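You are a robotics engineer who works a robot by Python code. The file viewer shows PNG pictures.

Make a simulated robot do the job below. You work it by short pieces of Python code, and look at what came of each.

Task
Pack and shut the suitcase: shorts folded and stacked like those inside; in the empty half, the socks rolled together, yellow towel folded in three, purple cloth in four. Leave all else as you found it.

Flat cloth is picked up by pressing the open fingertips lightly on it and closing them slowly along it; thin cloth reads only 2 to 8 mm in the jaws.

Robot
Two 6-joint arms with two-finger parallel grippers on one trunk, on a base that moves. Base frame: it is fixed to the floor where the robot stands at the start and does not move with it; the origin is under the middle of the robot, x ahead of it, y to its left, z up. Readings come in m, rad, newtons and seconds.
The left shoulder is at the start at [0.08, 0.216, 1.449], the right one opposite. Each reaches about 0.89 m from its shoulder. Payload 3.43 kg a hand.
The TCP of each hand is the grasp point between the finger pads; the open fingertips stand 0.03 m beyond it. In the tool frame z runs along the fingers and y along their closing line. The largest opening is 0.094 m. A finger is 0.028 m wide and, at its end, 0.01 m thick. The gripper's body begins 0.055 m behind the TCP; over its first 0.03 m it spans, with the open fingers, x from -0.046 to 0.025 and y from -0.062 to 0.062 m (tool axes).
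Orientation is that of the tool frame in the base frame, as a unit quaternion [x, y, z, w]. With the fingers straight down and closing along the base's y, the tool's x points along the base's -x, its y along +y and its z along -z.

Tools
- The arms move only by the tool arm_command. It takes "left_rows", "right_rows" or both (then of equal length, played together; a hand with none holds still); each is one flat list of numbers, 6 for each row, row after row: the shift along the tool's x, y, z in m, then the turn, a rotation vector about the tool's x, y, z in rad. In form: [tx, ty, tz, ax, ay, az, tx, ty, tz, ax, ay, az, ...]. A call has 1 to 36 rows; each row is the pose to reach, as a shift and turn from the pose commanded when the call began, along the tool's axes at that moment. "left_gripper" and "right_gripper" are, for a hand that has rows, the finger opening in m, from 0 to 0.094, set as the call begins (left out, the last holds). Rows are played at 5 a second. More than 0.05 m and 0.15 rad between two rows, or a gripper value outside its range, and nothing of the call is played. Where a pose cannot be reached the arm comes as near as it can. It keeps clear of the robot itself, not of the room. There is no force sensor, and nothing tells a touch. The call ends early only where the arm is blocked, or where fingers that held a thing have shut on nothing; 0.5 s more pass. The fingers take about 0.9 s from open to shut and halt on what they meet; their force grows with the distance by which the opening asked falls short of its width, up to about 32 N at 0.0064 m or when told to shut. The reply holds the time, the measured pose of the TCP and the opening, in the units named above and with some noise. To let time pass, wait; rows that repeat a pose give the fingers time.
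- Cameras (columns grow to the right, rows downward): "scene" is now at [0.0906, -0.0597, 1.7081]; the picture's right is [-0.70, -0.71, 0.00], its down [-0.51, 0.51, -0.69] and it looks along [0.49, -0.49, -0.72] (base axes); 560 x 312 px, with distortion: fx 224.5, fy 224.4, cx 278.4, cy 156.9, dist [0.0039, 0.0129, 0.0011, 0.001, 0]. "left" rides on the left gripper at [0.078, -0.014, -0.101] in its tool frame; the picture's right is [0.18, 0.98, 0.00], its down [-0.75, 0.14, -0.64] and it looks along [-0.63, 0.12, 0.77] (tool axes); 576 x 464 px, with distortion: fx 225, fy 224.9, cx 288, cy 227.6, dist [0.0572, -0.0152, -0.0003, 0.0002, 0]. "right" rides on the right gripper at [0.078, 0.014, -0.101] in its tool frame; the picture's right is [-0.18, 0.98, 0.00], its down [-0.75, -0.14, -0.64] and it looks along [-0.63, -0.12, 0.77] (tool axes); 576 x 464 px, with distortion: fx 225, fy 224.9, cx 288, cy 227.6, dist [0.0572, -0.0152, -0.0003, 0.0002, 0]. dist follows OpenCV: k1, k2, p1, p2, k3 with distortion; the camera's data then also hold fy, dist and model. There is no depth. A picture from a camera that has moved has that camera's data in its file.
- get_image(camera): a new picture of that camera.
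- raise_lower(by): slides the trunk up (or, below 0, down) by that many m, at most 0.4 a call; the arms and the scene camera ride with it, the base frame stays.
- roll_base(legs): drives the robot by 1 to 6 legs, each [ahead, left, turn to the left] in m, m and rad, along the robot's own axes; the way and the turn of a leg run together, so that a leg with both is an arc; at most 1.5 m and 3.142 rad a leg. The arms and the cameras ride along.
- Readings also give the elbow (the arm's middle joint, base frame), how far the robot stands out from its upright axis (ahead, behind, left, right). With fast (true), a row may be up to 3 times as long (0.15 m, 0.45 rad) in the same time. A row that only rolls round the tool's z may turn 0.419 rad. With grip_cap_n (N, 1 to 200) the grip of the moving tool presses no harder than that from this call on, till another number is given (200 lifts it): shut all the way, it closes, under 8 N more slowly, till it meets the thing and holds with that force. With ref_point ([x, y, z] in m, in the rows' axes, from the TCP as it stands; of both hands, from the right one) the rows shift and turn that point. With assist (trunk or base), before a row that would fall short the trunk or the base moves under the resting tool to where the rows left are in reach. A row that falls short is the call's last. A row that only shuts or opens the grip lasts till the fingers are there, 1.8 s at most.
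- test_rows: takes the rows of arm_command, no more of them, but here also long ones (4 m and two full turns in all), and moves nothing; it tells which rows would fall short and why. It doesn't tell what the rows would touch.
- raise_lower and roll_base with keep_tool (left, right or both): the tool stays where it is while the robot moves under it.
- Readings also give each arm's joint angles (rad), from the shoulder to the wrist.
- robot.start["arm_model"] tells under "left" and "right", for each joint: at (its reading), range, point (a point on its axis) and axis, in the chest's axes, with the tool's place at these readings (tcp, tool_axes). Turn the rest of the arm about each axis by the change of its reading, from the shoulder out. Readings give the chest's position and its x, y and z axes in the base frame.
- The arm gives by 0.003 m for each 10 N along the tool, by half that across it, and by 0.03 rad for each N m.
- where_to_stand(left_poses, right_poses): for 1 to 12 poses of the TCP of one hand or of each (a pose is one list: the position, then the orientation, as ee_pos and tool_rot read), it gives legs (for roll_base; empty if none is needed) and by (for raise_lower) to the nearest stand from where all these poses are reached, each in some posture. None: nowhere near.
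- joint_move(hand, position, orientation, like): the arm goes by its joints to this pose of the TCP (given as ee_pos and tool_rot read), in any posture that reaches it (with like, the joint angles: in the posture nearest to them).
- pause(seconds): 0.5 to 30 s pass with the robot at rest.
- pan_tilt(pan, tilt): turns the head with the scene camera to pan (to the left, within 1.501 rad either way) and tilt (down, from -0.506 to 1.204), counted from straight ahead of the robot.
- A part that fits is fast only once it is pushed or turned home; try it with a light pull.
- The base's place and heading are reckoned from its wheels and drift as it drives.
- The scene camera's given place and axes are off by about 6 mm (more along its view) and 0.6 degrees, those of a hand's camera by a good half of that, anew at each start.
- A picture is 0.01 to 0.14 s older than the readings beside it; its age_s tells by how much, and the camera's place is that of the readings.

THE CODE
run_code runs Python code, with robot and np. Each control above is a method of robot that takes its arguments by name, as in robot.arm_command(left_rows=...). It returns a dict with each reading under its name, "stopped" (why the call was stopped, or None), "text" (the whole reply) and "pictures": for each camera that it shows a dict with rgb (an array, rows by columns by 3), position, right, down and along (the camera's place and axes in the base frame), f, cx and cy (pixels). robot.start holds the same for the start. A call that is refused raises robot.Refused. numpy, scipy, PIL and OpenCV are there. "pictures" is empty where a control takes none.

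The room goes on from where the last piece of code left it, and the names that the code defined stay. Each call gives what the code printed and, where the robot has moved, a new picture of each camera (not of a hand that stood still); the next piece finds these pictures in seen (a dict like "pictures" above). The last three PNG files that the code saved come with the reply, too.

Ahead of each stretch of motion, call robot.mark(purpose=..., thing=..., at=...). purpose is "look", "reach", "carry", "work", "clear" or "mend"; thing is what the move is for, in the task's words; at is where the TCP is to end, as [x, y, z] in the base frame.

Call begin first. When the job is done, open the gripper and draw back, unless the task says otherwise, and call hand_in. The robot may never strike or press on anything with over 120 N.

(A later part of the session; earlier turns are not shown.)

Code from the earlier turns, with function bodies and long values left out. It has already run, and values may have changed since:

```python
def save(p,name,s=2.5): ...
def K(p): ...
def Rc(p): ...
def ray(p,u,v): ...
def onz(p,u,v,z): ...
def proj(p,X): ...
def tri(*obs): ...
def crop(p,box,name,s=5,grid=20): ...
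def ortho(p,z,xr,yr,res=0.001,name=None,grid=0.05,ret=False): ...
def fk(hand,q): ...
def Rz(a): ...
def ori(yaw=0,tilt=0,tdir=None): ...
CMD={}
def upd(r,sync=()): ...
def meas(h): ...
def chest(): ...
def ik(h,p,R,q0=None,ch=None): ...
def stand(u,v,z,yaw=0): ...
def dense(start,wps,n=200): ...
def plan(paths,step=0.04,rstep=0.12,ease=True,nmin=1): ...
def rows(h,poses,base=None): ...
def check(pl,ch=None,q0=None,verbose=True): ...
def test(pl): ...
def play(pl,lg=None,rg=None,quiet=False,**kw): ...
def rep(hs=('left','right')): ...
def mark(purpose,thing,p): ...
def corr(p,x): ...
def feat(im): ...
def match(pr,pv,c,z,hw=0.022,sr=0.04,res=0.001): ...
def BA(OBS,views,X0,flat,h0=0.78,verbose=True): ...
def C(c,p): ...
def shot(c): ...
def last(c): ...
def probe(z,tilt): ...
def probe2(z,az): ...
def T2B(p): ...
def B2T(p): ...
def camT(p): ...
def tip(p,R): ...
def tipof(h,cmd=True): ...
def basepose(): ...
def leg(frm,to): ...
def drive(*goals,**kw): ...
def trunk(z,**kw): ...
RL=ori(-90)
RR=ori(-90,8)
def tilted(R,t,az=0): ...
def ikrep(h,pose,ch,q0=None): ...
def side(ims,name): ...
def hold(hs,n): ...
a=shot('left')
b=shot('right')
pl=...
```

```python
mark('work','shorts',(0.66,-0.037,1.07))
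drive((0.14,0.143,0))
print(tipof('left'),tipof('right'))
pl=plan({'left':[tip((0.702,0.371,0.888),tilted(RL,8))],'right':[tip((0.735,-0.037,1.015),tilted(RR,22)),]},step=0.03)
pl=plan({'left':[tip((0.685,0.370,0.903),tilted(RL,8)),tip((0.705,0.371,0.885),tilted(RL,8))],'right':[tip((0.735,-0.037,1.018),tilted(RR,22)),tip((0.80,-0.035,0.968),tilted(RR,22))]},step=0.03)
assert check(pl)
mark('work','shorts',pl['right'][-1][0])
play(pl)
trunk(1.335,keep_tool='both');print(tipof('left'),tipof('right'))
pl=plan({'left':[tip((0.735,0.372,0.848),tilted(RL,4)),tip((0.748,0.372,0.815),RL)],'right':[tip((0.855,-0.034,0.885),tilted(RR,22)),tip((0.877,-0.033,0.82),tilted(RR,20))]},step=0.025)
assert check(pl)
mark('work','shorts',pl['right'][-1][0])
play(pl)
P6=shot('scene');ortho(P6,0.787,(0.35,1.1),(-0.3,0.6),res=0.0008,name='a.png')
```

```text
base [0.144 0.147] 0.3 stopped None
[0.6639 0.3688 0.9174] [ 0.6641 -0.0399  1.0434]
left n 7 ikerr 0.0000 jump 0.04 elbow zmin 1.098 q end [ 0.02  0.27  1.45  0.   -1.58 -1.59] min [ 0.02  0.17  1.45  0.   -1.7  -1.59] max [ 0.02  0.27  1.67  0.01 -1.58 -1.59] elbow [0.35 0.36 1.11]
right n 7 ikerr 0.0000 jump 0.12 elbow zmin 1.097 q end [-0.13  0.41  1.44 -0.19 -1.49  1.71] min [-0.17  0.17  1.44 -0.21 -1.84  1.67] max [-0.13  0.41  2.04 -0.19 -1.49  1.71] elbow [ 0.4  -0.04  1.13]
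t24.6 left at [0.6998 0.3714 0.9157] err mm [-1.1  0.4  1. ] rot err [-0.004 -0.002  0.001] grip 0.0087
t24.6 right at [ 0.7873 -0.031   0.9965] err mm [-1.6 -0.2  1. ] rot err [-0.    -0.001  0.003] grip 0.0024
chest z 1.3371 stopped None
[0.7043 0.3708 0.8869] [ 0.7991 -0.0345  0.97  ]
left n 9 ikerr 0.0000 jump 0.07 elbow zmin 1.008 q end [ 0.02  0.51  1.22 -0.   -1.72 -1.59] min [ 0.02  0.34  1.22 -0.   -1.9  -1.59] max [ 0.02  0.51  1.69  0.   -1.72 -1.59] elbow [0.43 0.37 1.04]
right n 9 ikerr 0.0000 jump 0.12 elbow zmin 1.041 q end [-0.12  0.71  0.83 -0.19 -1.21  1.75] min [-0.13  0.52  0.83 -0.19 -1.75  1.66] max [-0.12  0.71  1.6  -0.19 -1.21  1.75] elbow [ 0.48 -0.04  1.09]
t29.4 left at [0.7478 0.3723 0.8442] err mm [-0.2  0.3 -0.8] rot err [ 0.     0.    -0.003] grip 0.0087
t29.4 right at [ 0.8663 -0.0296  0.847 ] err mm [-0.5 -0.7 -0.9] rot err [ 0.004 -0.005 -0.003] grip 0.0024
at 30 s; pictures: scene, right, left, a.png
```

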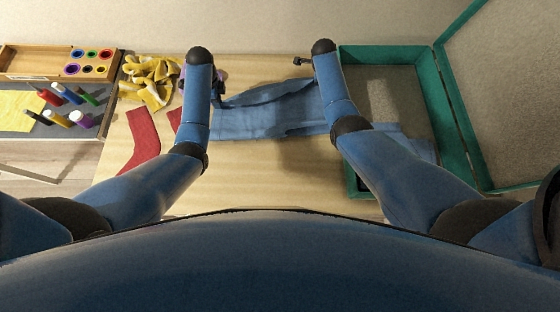

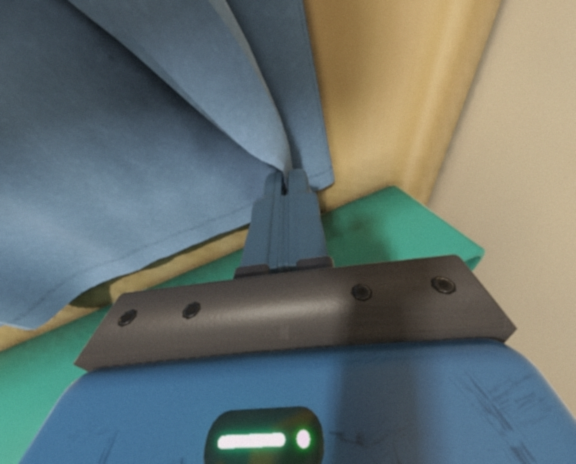

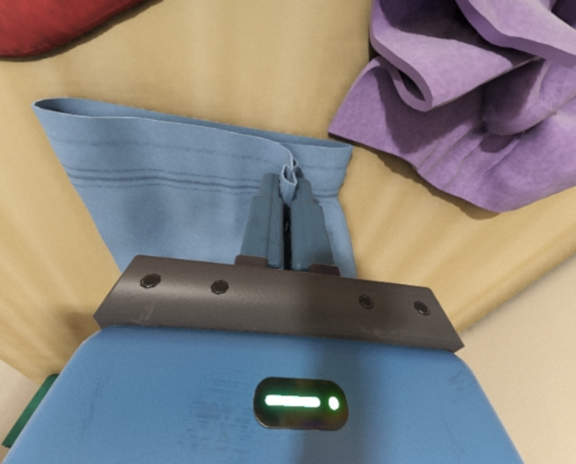

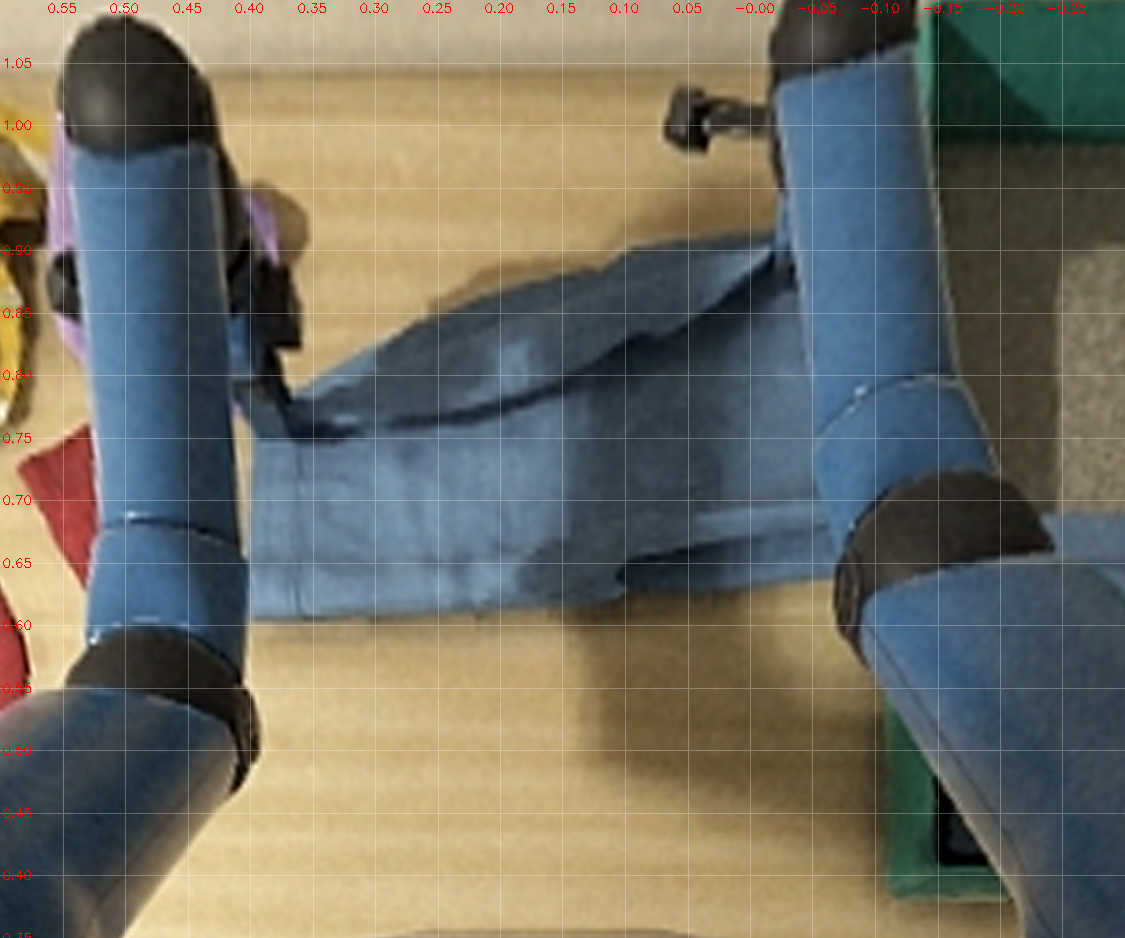

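```python
R6=shot('right');L6=shot('left')
crop(P6,(200,60,350,160),'a.png',8)
a=ortho(R6,0.787,(0.55,1.0),(-0.15,0.2),res=0.0005,grid=0.025)
b=ortho(L6,0.787,(0.55,1.0),(0.15,0.5),res=0.0005,grid=0.025)
side([b,a],'b.png')
crop(R6,(0,0,420,380),'c.png',3)
```

```text
at 30 s; pictures: a.png, b.png, c.png
```

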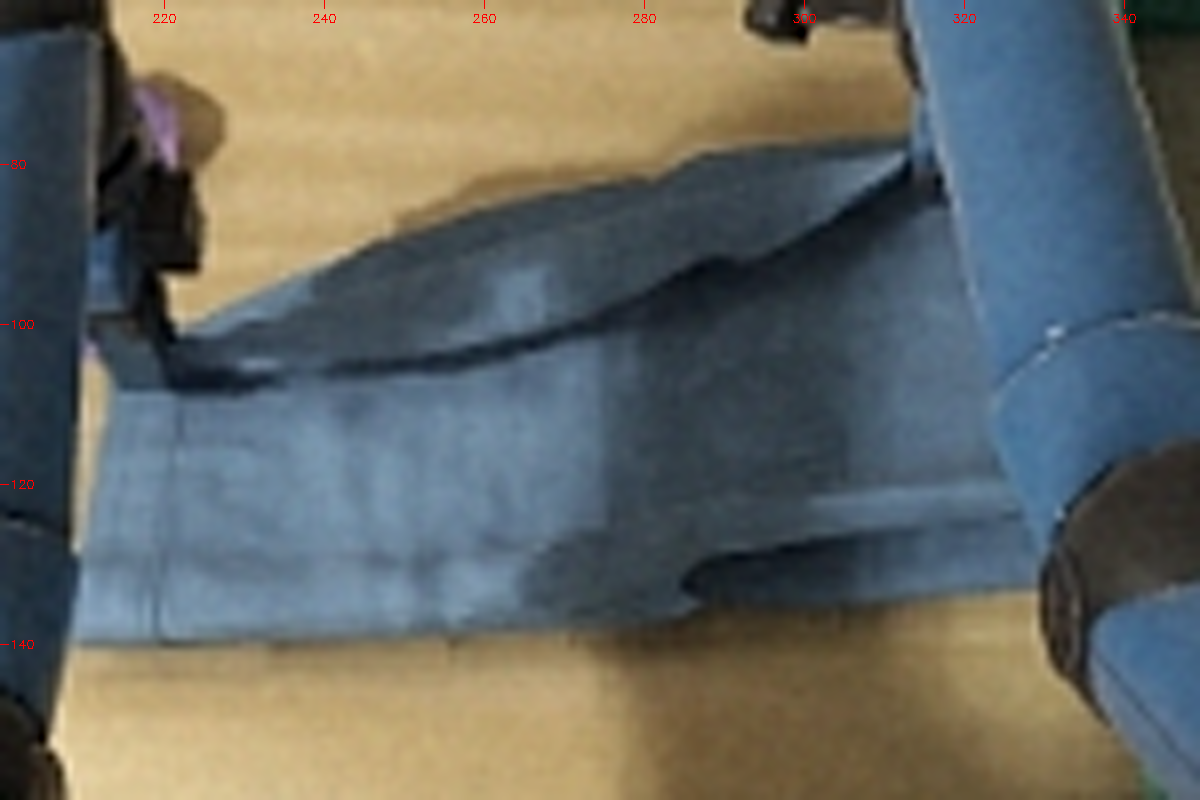

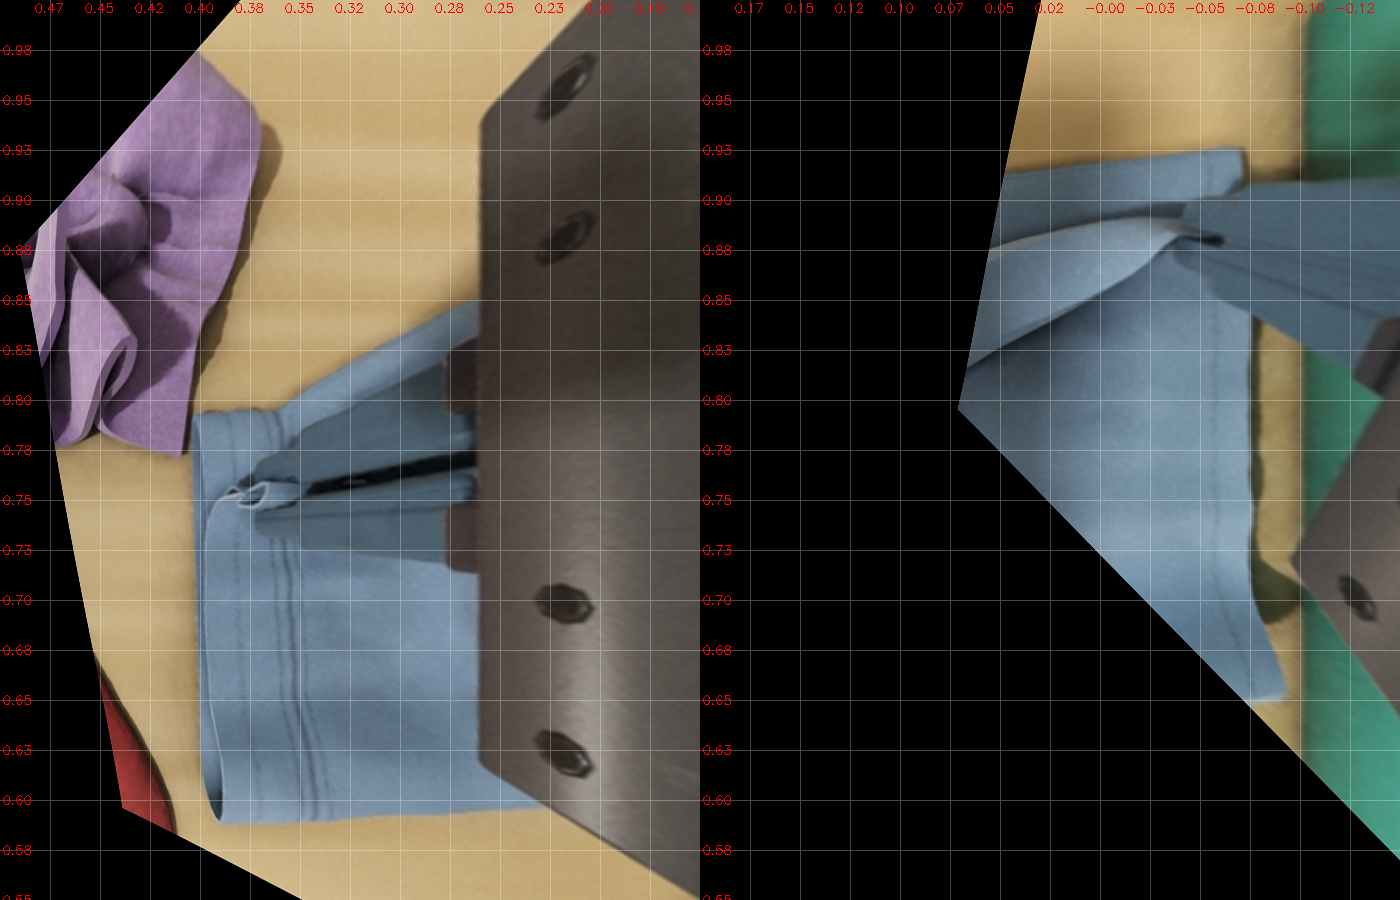

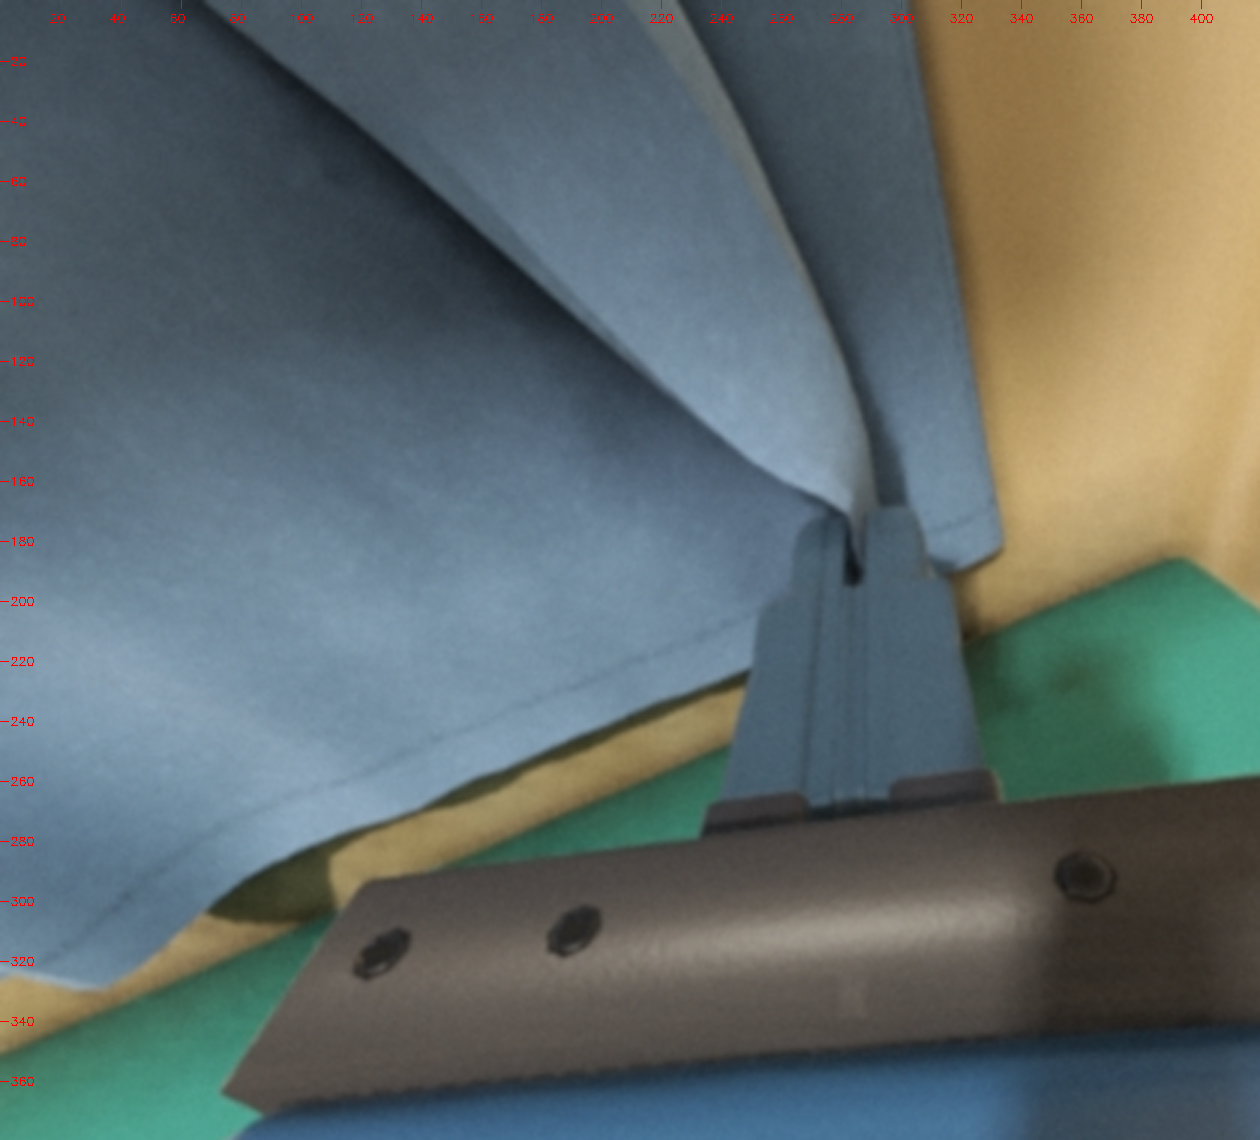

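```python
pl=plan({'left':[tip((0.756,0.374,0.797),RL)],'right':[tip((0.897,-0.031,0.799),tilted(RR,23))]},step=0.015)
assert check(pl)
mark('work','shorts',pl['right'][-1][0])
play(pl)
pl2=plan({'left':[tip((0.775,0.372,0.799),RL),tip((0.80,0.35,0.806),tilted(RL,5)),tip((0.79,0.31,0.86),tilted(RL,10))],'right':[tip((0.912,-0.03,0.803),tilted(RR,28)),tip((0.93,-0.025,0.812),tilted(RR,36)),tip((0.90,-0.02,0.875),tilted(RR,30))]},step=0.02)
pl2={h:[CMD[h]]*2+pl2[h] for h in pl2}
assert check(pl2)
mark('clear','shorts',pl2['right'][-1][0])
play(pl2,lg=0.03,rg=0.03)
P7=shot('scene');ortho(P7,0.787,(0.35,1.1),(-0.3,0.6),res=0.0008,name='a.png')
```

```text
left n 4 ikerr 0.0000 jump 0.04 elbow zmin 1.039 q end [ 0.02  0.53  1.11 -0.   -1.65 -1.59] min [ 0.02  0.51  1.11 -0.   -1.71 -1.59] max [ 0.02  0.53  1.2  -0.   -1.65 -1.59] elbow [0.44 0.37 1.04]
right n 4 ikerr 0.0000 jump 0.08 elbow zmin 1.090 q end [-0.12  0.79  0.59 -0.22 -1.01  1.8 ] min [-0.12  0.72  0.59 -0.22 -1.18  1.76] max [-0.12  0.79  0.79 -0.2  -1.01  1.8 ] elbow [ 0.5  -0.03  1.11]
t30.8 left at [0.7558 0.3742 0.8262] err mm [-0.2  0.2 -0.8] rot err [ 0.     0.    -0.003] grip 0.0087
t30.8 right at [ 0.885 -0.027  0.826] err mm [-0.4 -0.1 -0.3] rot err [ 0.001  0.    -0.001] grip 0.0024
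left n 10 ikerr 0.0000 jump 0.08 elbow zmin 1.043 q end [-0.1   0.53  1.31 -0.02 -1.66 -1.47] min [-0.1   0.53  0.98 -0.02 -1.66 -1.59] max [ 0.02  0.63  1.31 -0.   -1.53 -1.47] elbow [0.43 0.34 1.04]
right n 10 ikerr 0.0000 jump 0.12 elbow zmin 1.071 q end [-0.14  0.65  1.06 -0.22 -1.21  1.78] min [-0.14  0.65  0.59 -0.3  -1.21  1.78] max [-0.12  0.79  1.06 -0.22 -0.81  1.89] elbow [ 0.47 -0.03  1.07]
t34.4 left at [0.7847 0.3101 0.8872] err mm [-0.1  0.1 -2.3] rot err [ 0.001  0.006 -0.001] grip 0.0298
t34.4 right at [ 0.8852 -0.0167  0.9001] err mm [ 0.1 -0.9 -0.6] rot err [ 0.004 -0.002 -0.001] grip 0.0304
at 34 s; pictures: scene, right, left, a.png
```

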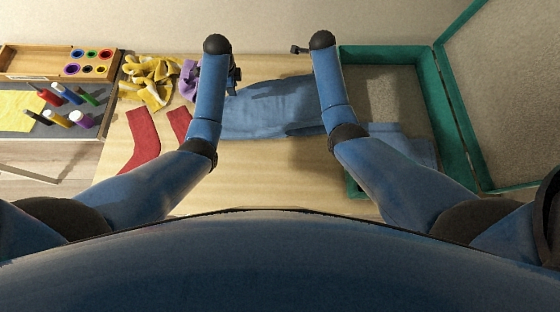

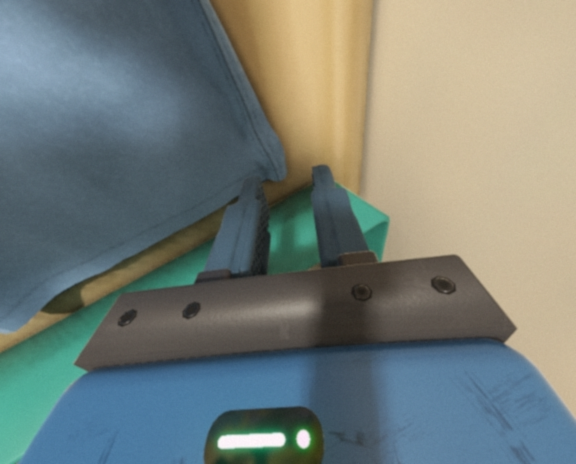

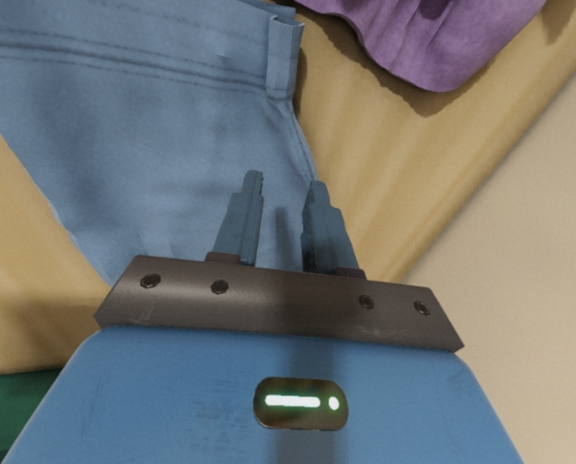

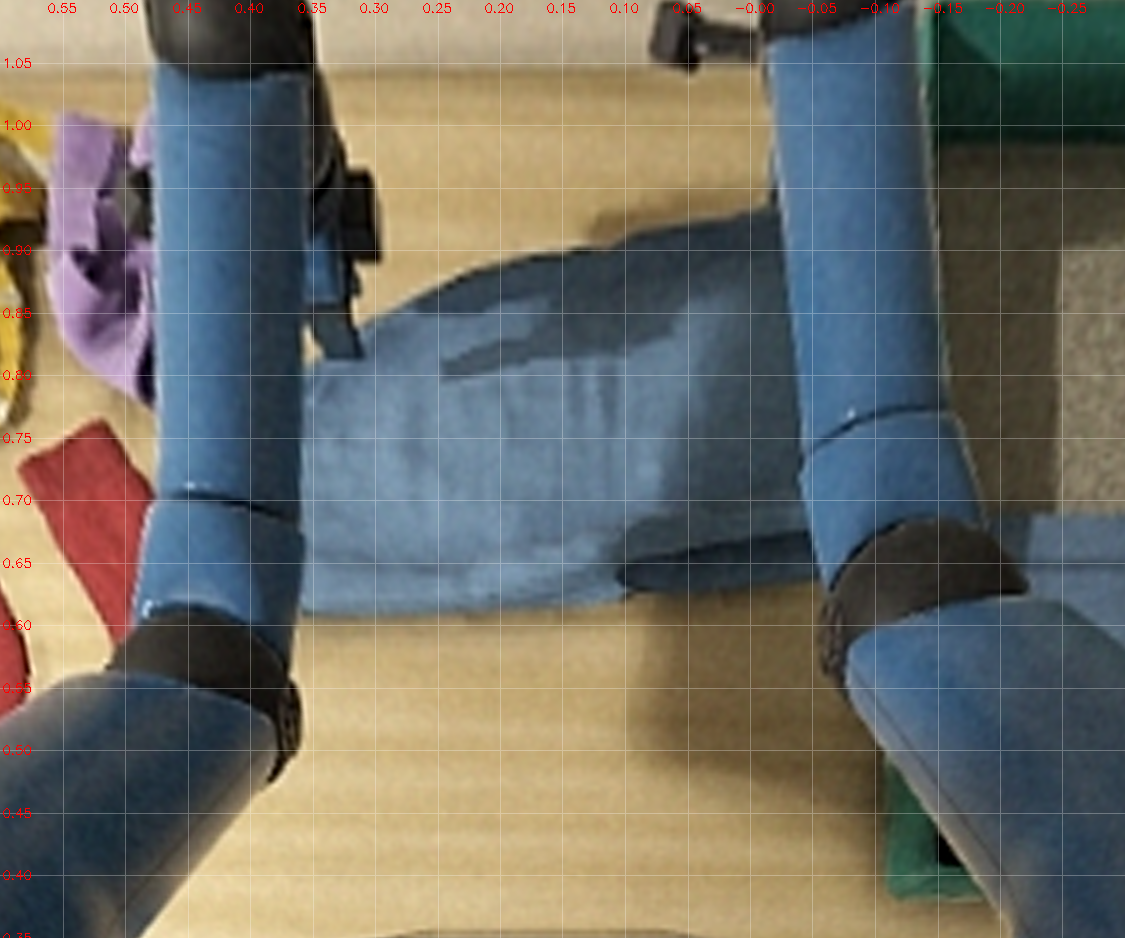

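```python
R7=shot('right');L7=shot('left')
def avg(c,n=4):
    ps=[shot(c) for i in range(n)];p=dict(ps[0]);p['rgb']=np.mean([q['rgb'].astype(np.float32) for q in ps],0).round().astype(np.uint8);return p
P7=avg('scene')
crop(P7,(200,60,350,160),'a.png',8)
a=ortho(R7,0.79,(0.55,1.0),(-0.15,0.2),res=0.0005,grid=0.025)
b=ortho(L7,0.79,(0.55,1.0),(0.1,0.45),res=0.0005,grid=0.025)
side([b,a],'b.png')
crop(L7,(100,0,400,220),'c.png',4)
```

```text
at 34 s; pictures: a.png, b.png, c.png
```

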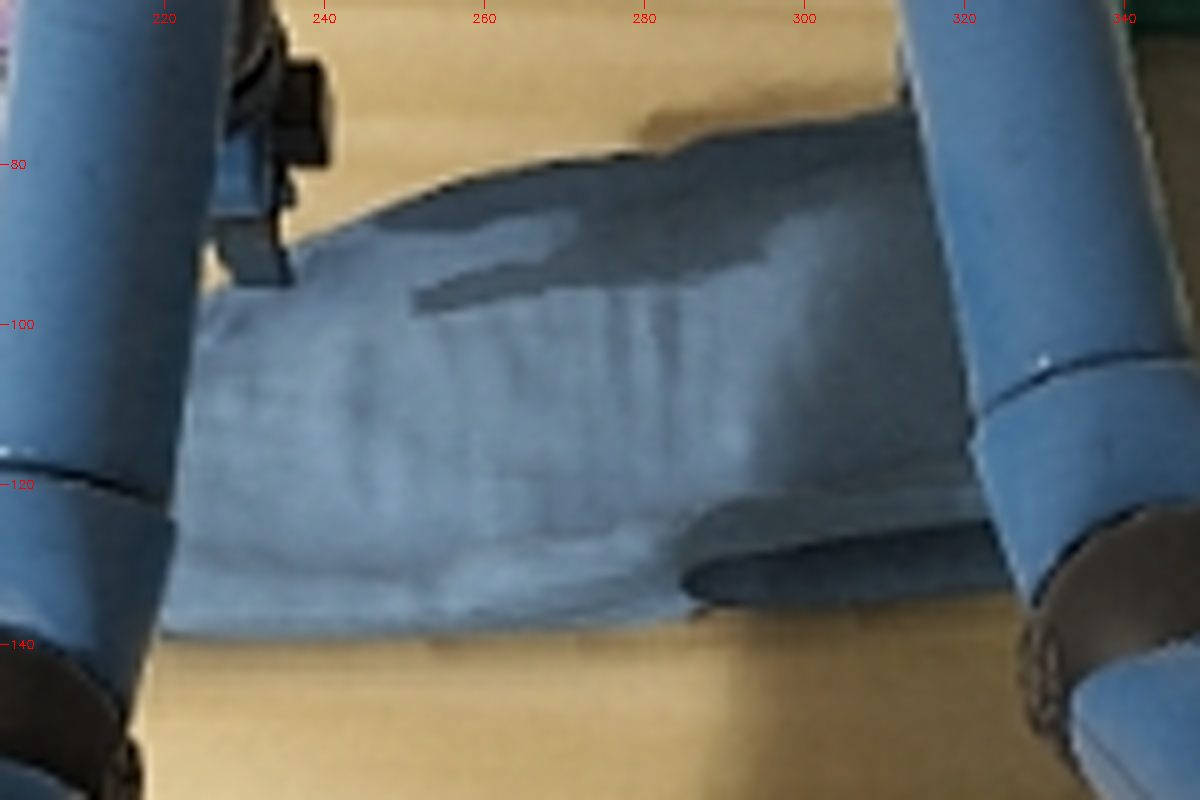

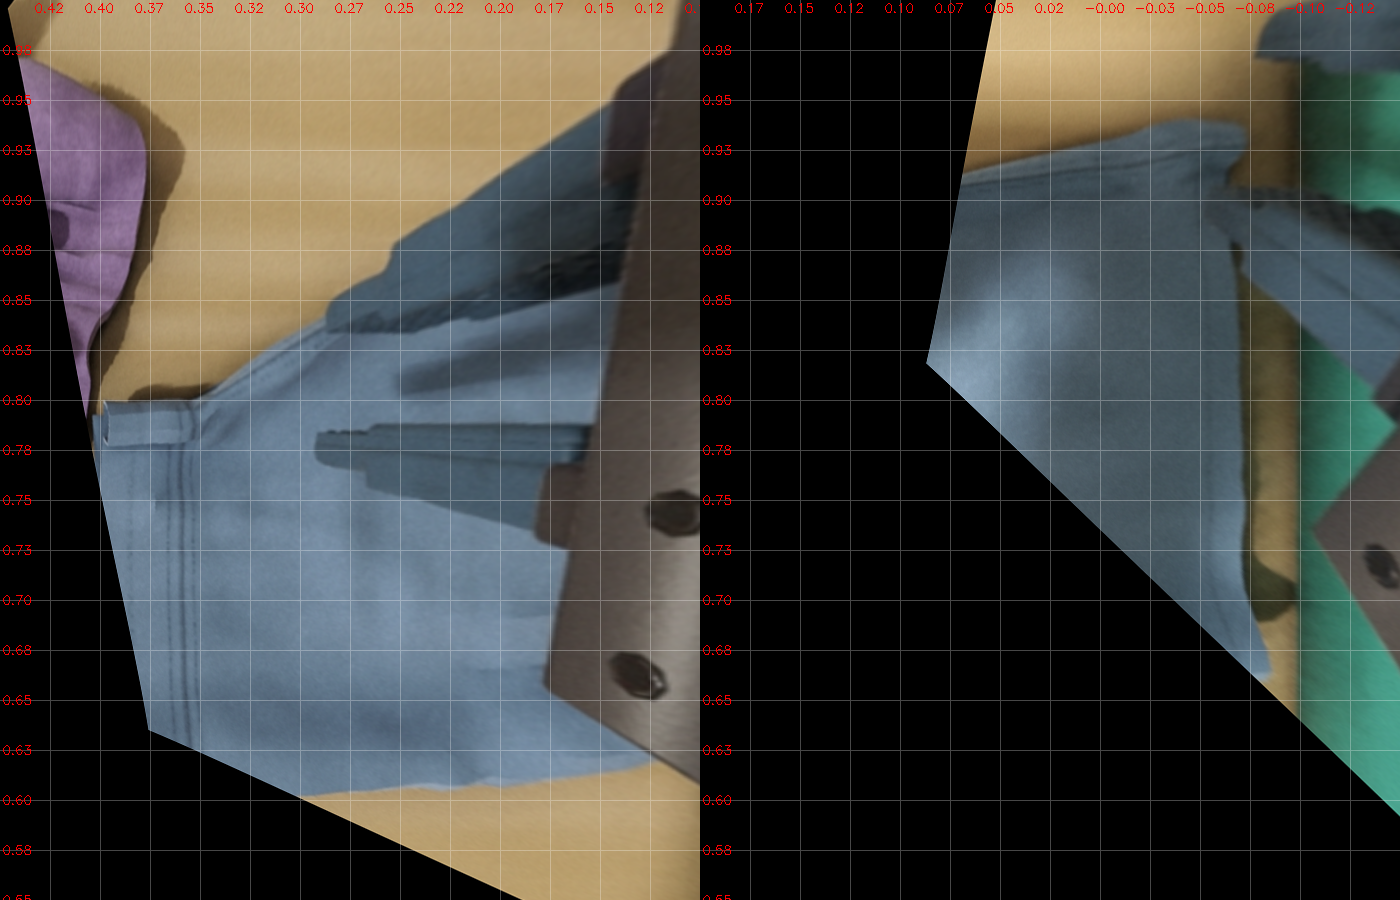

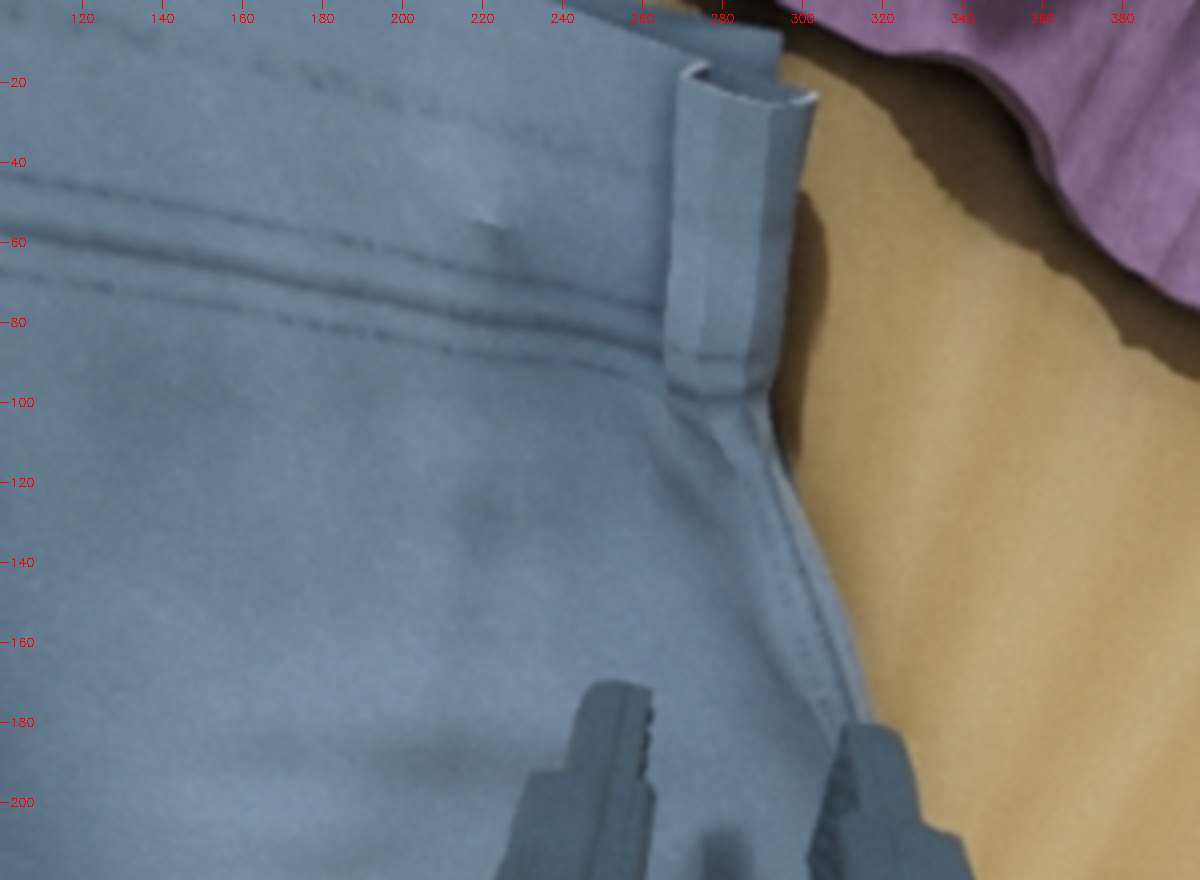

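```python
Bs=stand(0.165,-0.03,1.245,22)
RL=ori(2,8);RR=ori(2,8)
for z in(0.79,0.835):
    ikrep('left',tip((0.665,0.125,z),RL),Bs);ikrep('right',tip((0.868,0.128,z),RR),Bs)
def segd(a,b,c,d):
    s=np.linspace(0,1,25)[:,None];return np.linalg.norm((a+(b-a)*s)[:,None]-(c+(d-c)*s)[None],axis=2).min()
def armpts(h,pose,ch,q0=None):
    best=None
    for q6 in(0,1.57,-1.57):
        q,e,pts=ik(h,*pose,q0=[0,.5,0,1.2,0,-1.7,q6],ch=ch)
        if best is None or e<best[1]-1e-4: best=(q,e,pts)
    return best[2]
pL=armpts('left',tip((0.665,0.125,.79),RL),Bs);pR=armpts('right',tip((0.868,0.128,.79),RR),Bs)
print(segd(pR[3],pR[5],pL[5],np.array([0.665,0.125,.79])),segd(pR[3],pR[5],pL[3],pL[5]))
```

```text
left [0.66 0.12 0.82] err 0.0000 [-0.54  0.4   1.59 -0.03 -1.86  0.18] elbow [0.33 0.17 0.93]
right [0.86 0.13 0.82] err 0.0000 [-0.18  0.82  0.85 -0.07 -1.56  0.53] elbow [ 0.57 -0.04  1.03]
left [0.66 0.12 0.86] err 0.0000 [-0.54  0.45  1.67 -0.03 -1.98  0.18] elbow [0.35 0.17 0.93]
right [0.86 0.13 0.86] err 0.0000 [-0.18  0.83  0.97 -0.07 -1.69  0.52] elbow [ 0.57 -0.04  1.03]
0.1059617524347255 0.10603695267474614
at 34 s; pictures: none, as the robot has not moved
```

```python
mark('reach','shorts',(0.93,0.10,0.90))
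drive((0.165,-0.03,22))
print(tipof('left'),tipof('right'))
pl=plan({'left':[tip((0.69,0.26,0.90),ori(-30,9,0)),tip((0.665,0.125,0.918),RL)],'right':[tip((0.89,0.11,0.905),ori(-35,16,5)),tip((0.868,0.128,0.918),RR)]},rstep=0.14)
ok=check(pl);t=test(pl)
if ok and 'every row' in t:
    mark('reach','shorts',pl['right'][-1][0])
    play(pl,lg=0.075,rg=0.075)
    trunk(1.255);print(tipof('left'),tipof('right'))
```

```text
base [ 0.161 -0.031] 22.0 stopped None
[0.7012 0.3664 0.8574] [0.927  0.1005 0.8751]
left n 11 ikerr 0.0000 jump 0.18 elbow zmin 1.027 q end [-0.55  0.45  1.63 -0.03 -1.95  0.19] min [-0.55  0.45  1.33 -0.03 -1.95 -1.39] max [-0.12  0.53  1.63  0.01 -1.69  0.19] elbow [0.34 0.17 1.03]
right n 11 ikerr 0.0000 jump 0.14 elbow zmin 1.072 q end [-0.17  0.84  0.94 -0.07 -1.65  0.51] min [-0.17  0.65  0.94 -0.2  -1.65  0.51] max [-0.14  0.84  1.09 -0.07 -1.25  1.7 ] elbow [ 0.56 -0.04  1.12]
every row is in reach
t39.5 left at [0.6622 0.1232 0.9474] err mm [ 1.4 -1.7 -0.3] rot err [ 0.002  0.001 -0.001] grip 0.0746
t39.5 right at [0.8644 0.1253 0.9465] err mm [ 0.6 -2.6 -1.2] rot err [ 0.003  0.005 -0.003] grip 0.0751
chest z 1.2557 stopped None
[0.6657 0.1229 0.8362] [0.8684 0.1263 0.8362]
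at 41 s; pictures: scene, right, left
```

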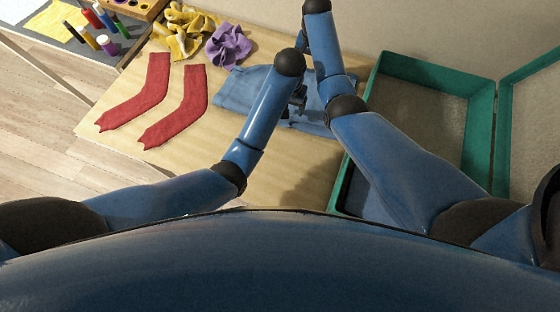

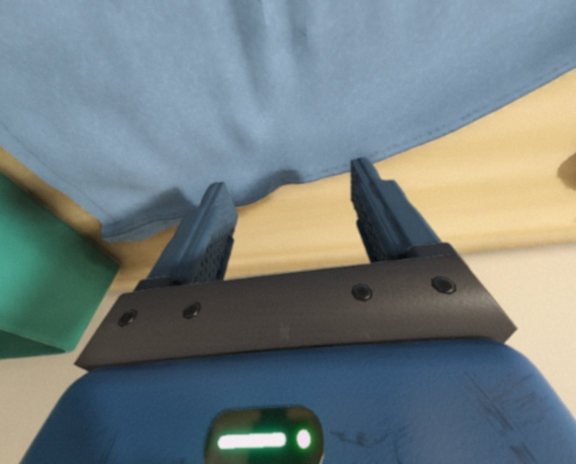

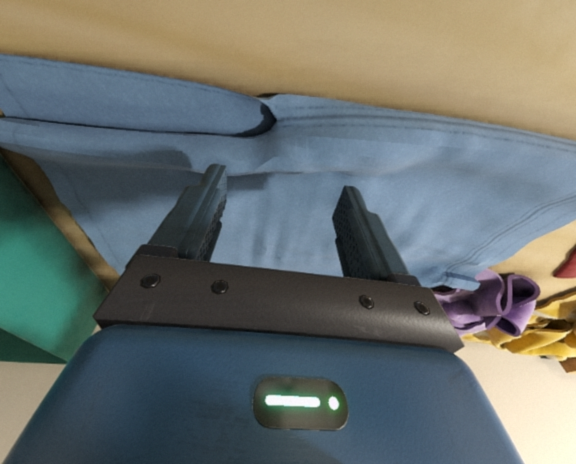

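```python
L8=last('left');R8=last('right');P8=last('scene')
a=ortho(L8,0.79,(0.55,1.0),(-0.12,0.45),res=0.0006,grid=0.025,name='a.png')
b=ortho(R8,0.79,(0.55,1.0),(-0.12,0.45),res=0.0006,grid=0.025,name='b.png')
ortho(P8,0.784,(0.25,1.15),(-0.7,1.0),res=0.0012,name='c.png');
```

```text
at 41 s; pictures: a.png, b.png, c.png
```

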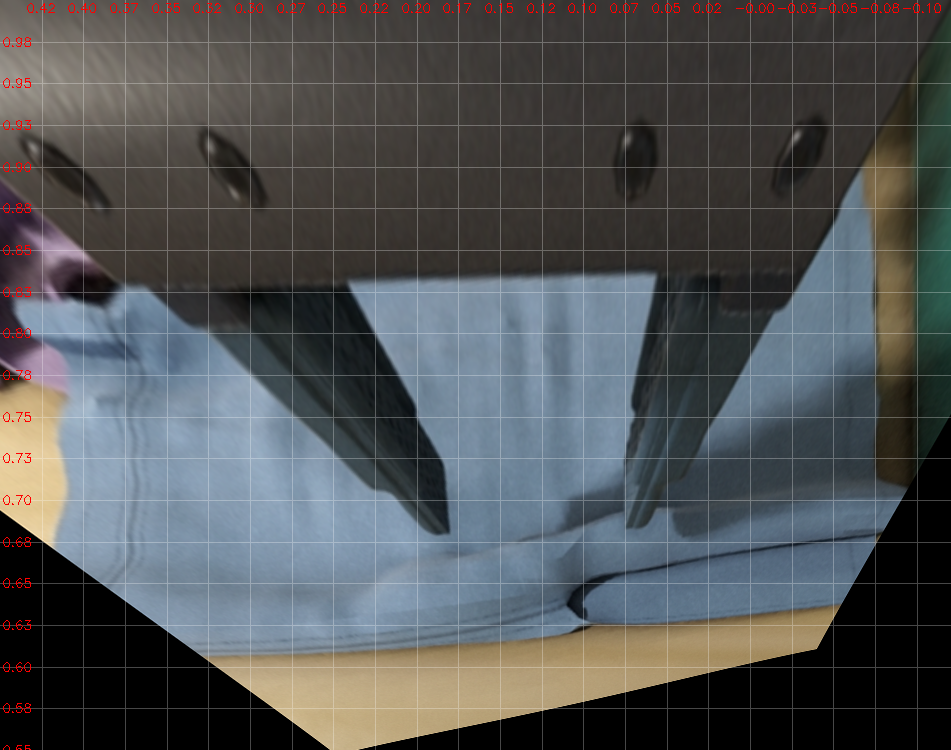

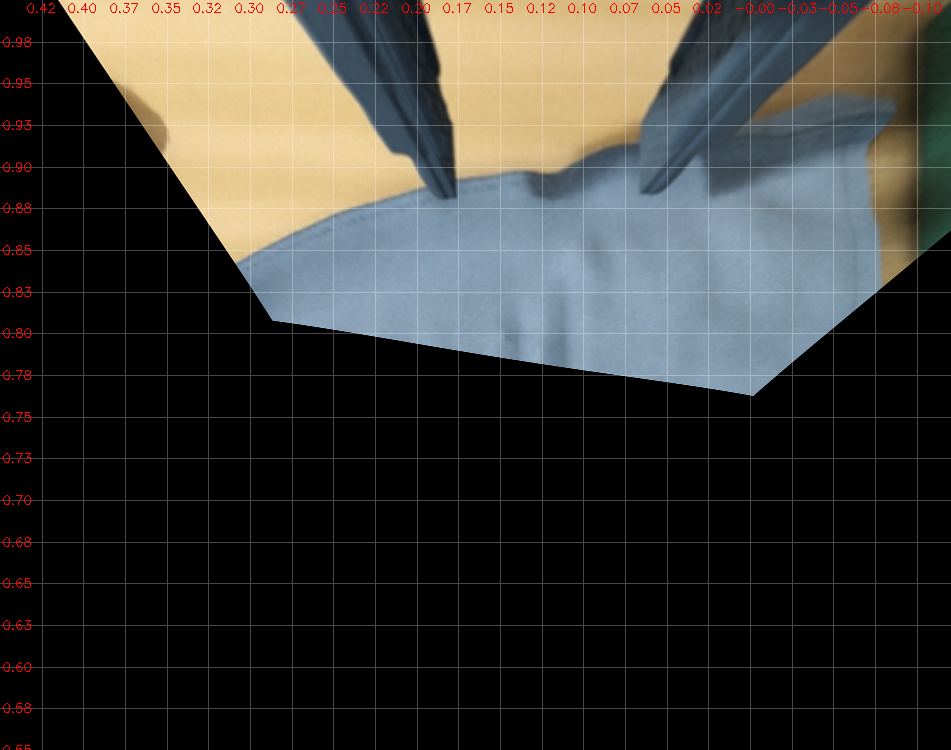

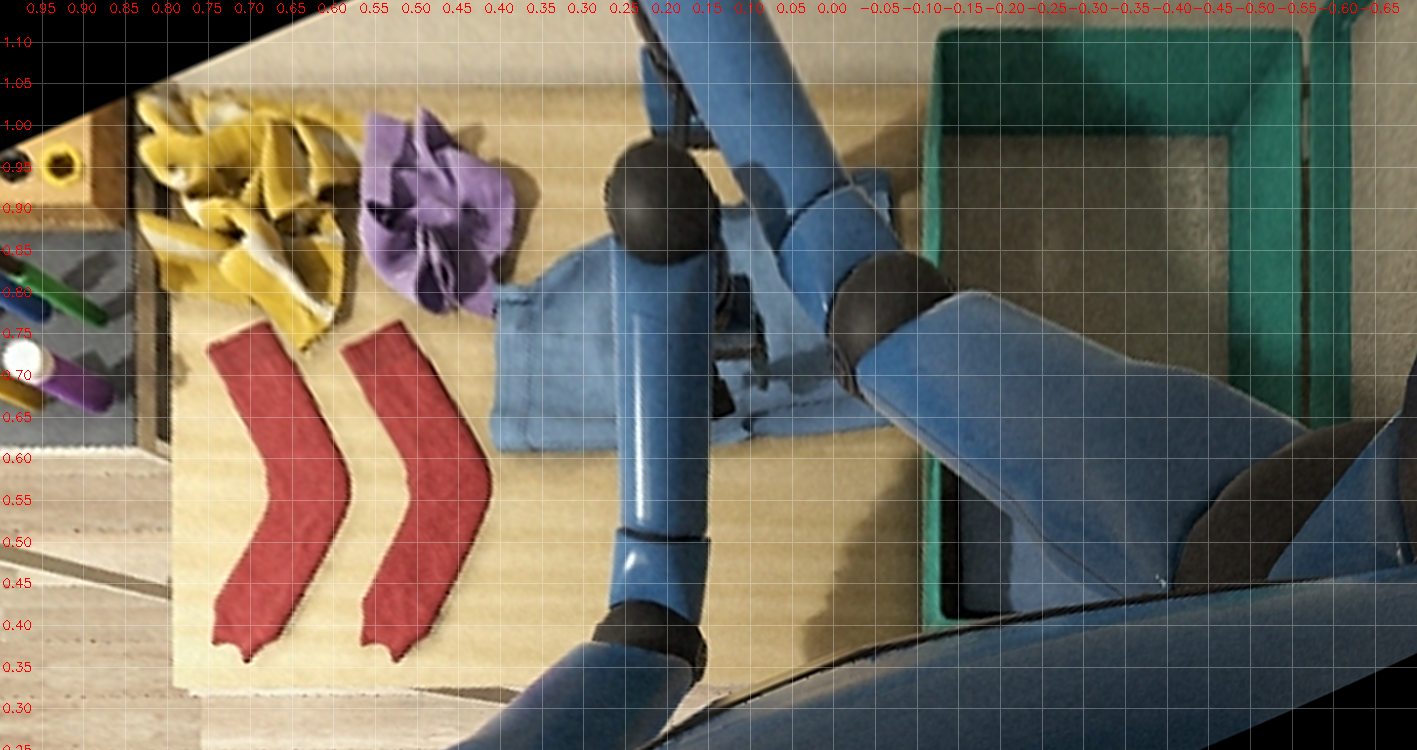

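```python
pl=plan({'left':[tip((0.672,0.133,0.81),RL),tip((0.672,0.133,0.7845),RL)],'right':[tip((0.866,0.140,0.81),RR),tip((0.866,0.140,0.7845),RR)]},step=0.018)
ok=check(pl);t=test(pl)
if ok and 'every row' in t:
    mark('reach','shorts',pl['right'][-1][0])
    play(pl,lg=0.07,rg=0.07)
    e=[meas(h)[0][2]-CMD[h][0][2] for h in('left','right')]
    if min(e)>0.001:
        play(hold(('left','right'),1),lg=0.0,rg=0.0,grip_cap_n=30)
    a=shot('left');b=shot('right')
    crop(a,(130,40,460,290),'a.png',4);crop(b,(120,40,450,290),'b.png',4)
```

```text
left n 5 ikerr 0.0000 jump 0.04 elbow zmin 0.939 q end [-0.53  0.42  1.52 -0.03 -1.8   0.17] min [-0.54  0.42  1.52 -0.03 -1.93  0.17] max [-0.53  0.45  1.62 -0.03 -1.8   0.18] elbow [0.33 0.18 0.94]
right n 5 ikerr 0.0000 jump 0.06 elbow zmin 1.043 q end [-0.19  0.86  0.72 -0.07 -1.47  0.55] min [-0.19  0.85  0.72 -0.07 -1.63  0.52] max [-0.18  0.86  0.9  -0.07 -1.47  0.55] elbow [ 0.57 -0.03  1.05]
every row is in reach
t42.6 left at [0.668  0.1326 0.8164] err mm [ 0.2 -0.3  2.2] rot err [ 0.002 -0.001 -0.001] grip 0.0699
t42.6 right at [0.8623 0.1395 0.8158] err mm [ 0.5 -0.3  1.6] rot err [-0.004 -0.001  0.004] grip 0.0702
t44.7 left at [0.6678 0.133  0.8171] err mm [-0.   0.2  2.9] rot err [-0.002 -0.007  0.003] grip 0.0088
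t44.7 right at [0.8615 0.1405 0.8162] err mm [-0.4  0.7  2. ] rot err [ 0.006 -0.003  0.001] grip 0.0082
at 45 s; pictures: scene, right, left, a.png, b.png
```

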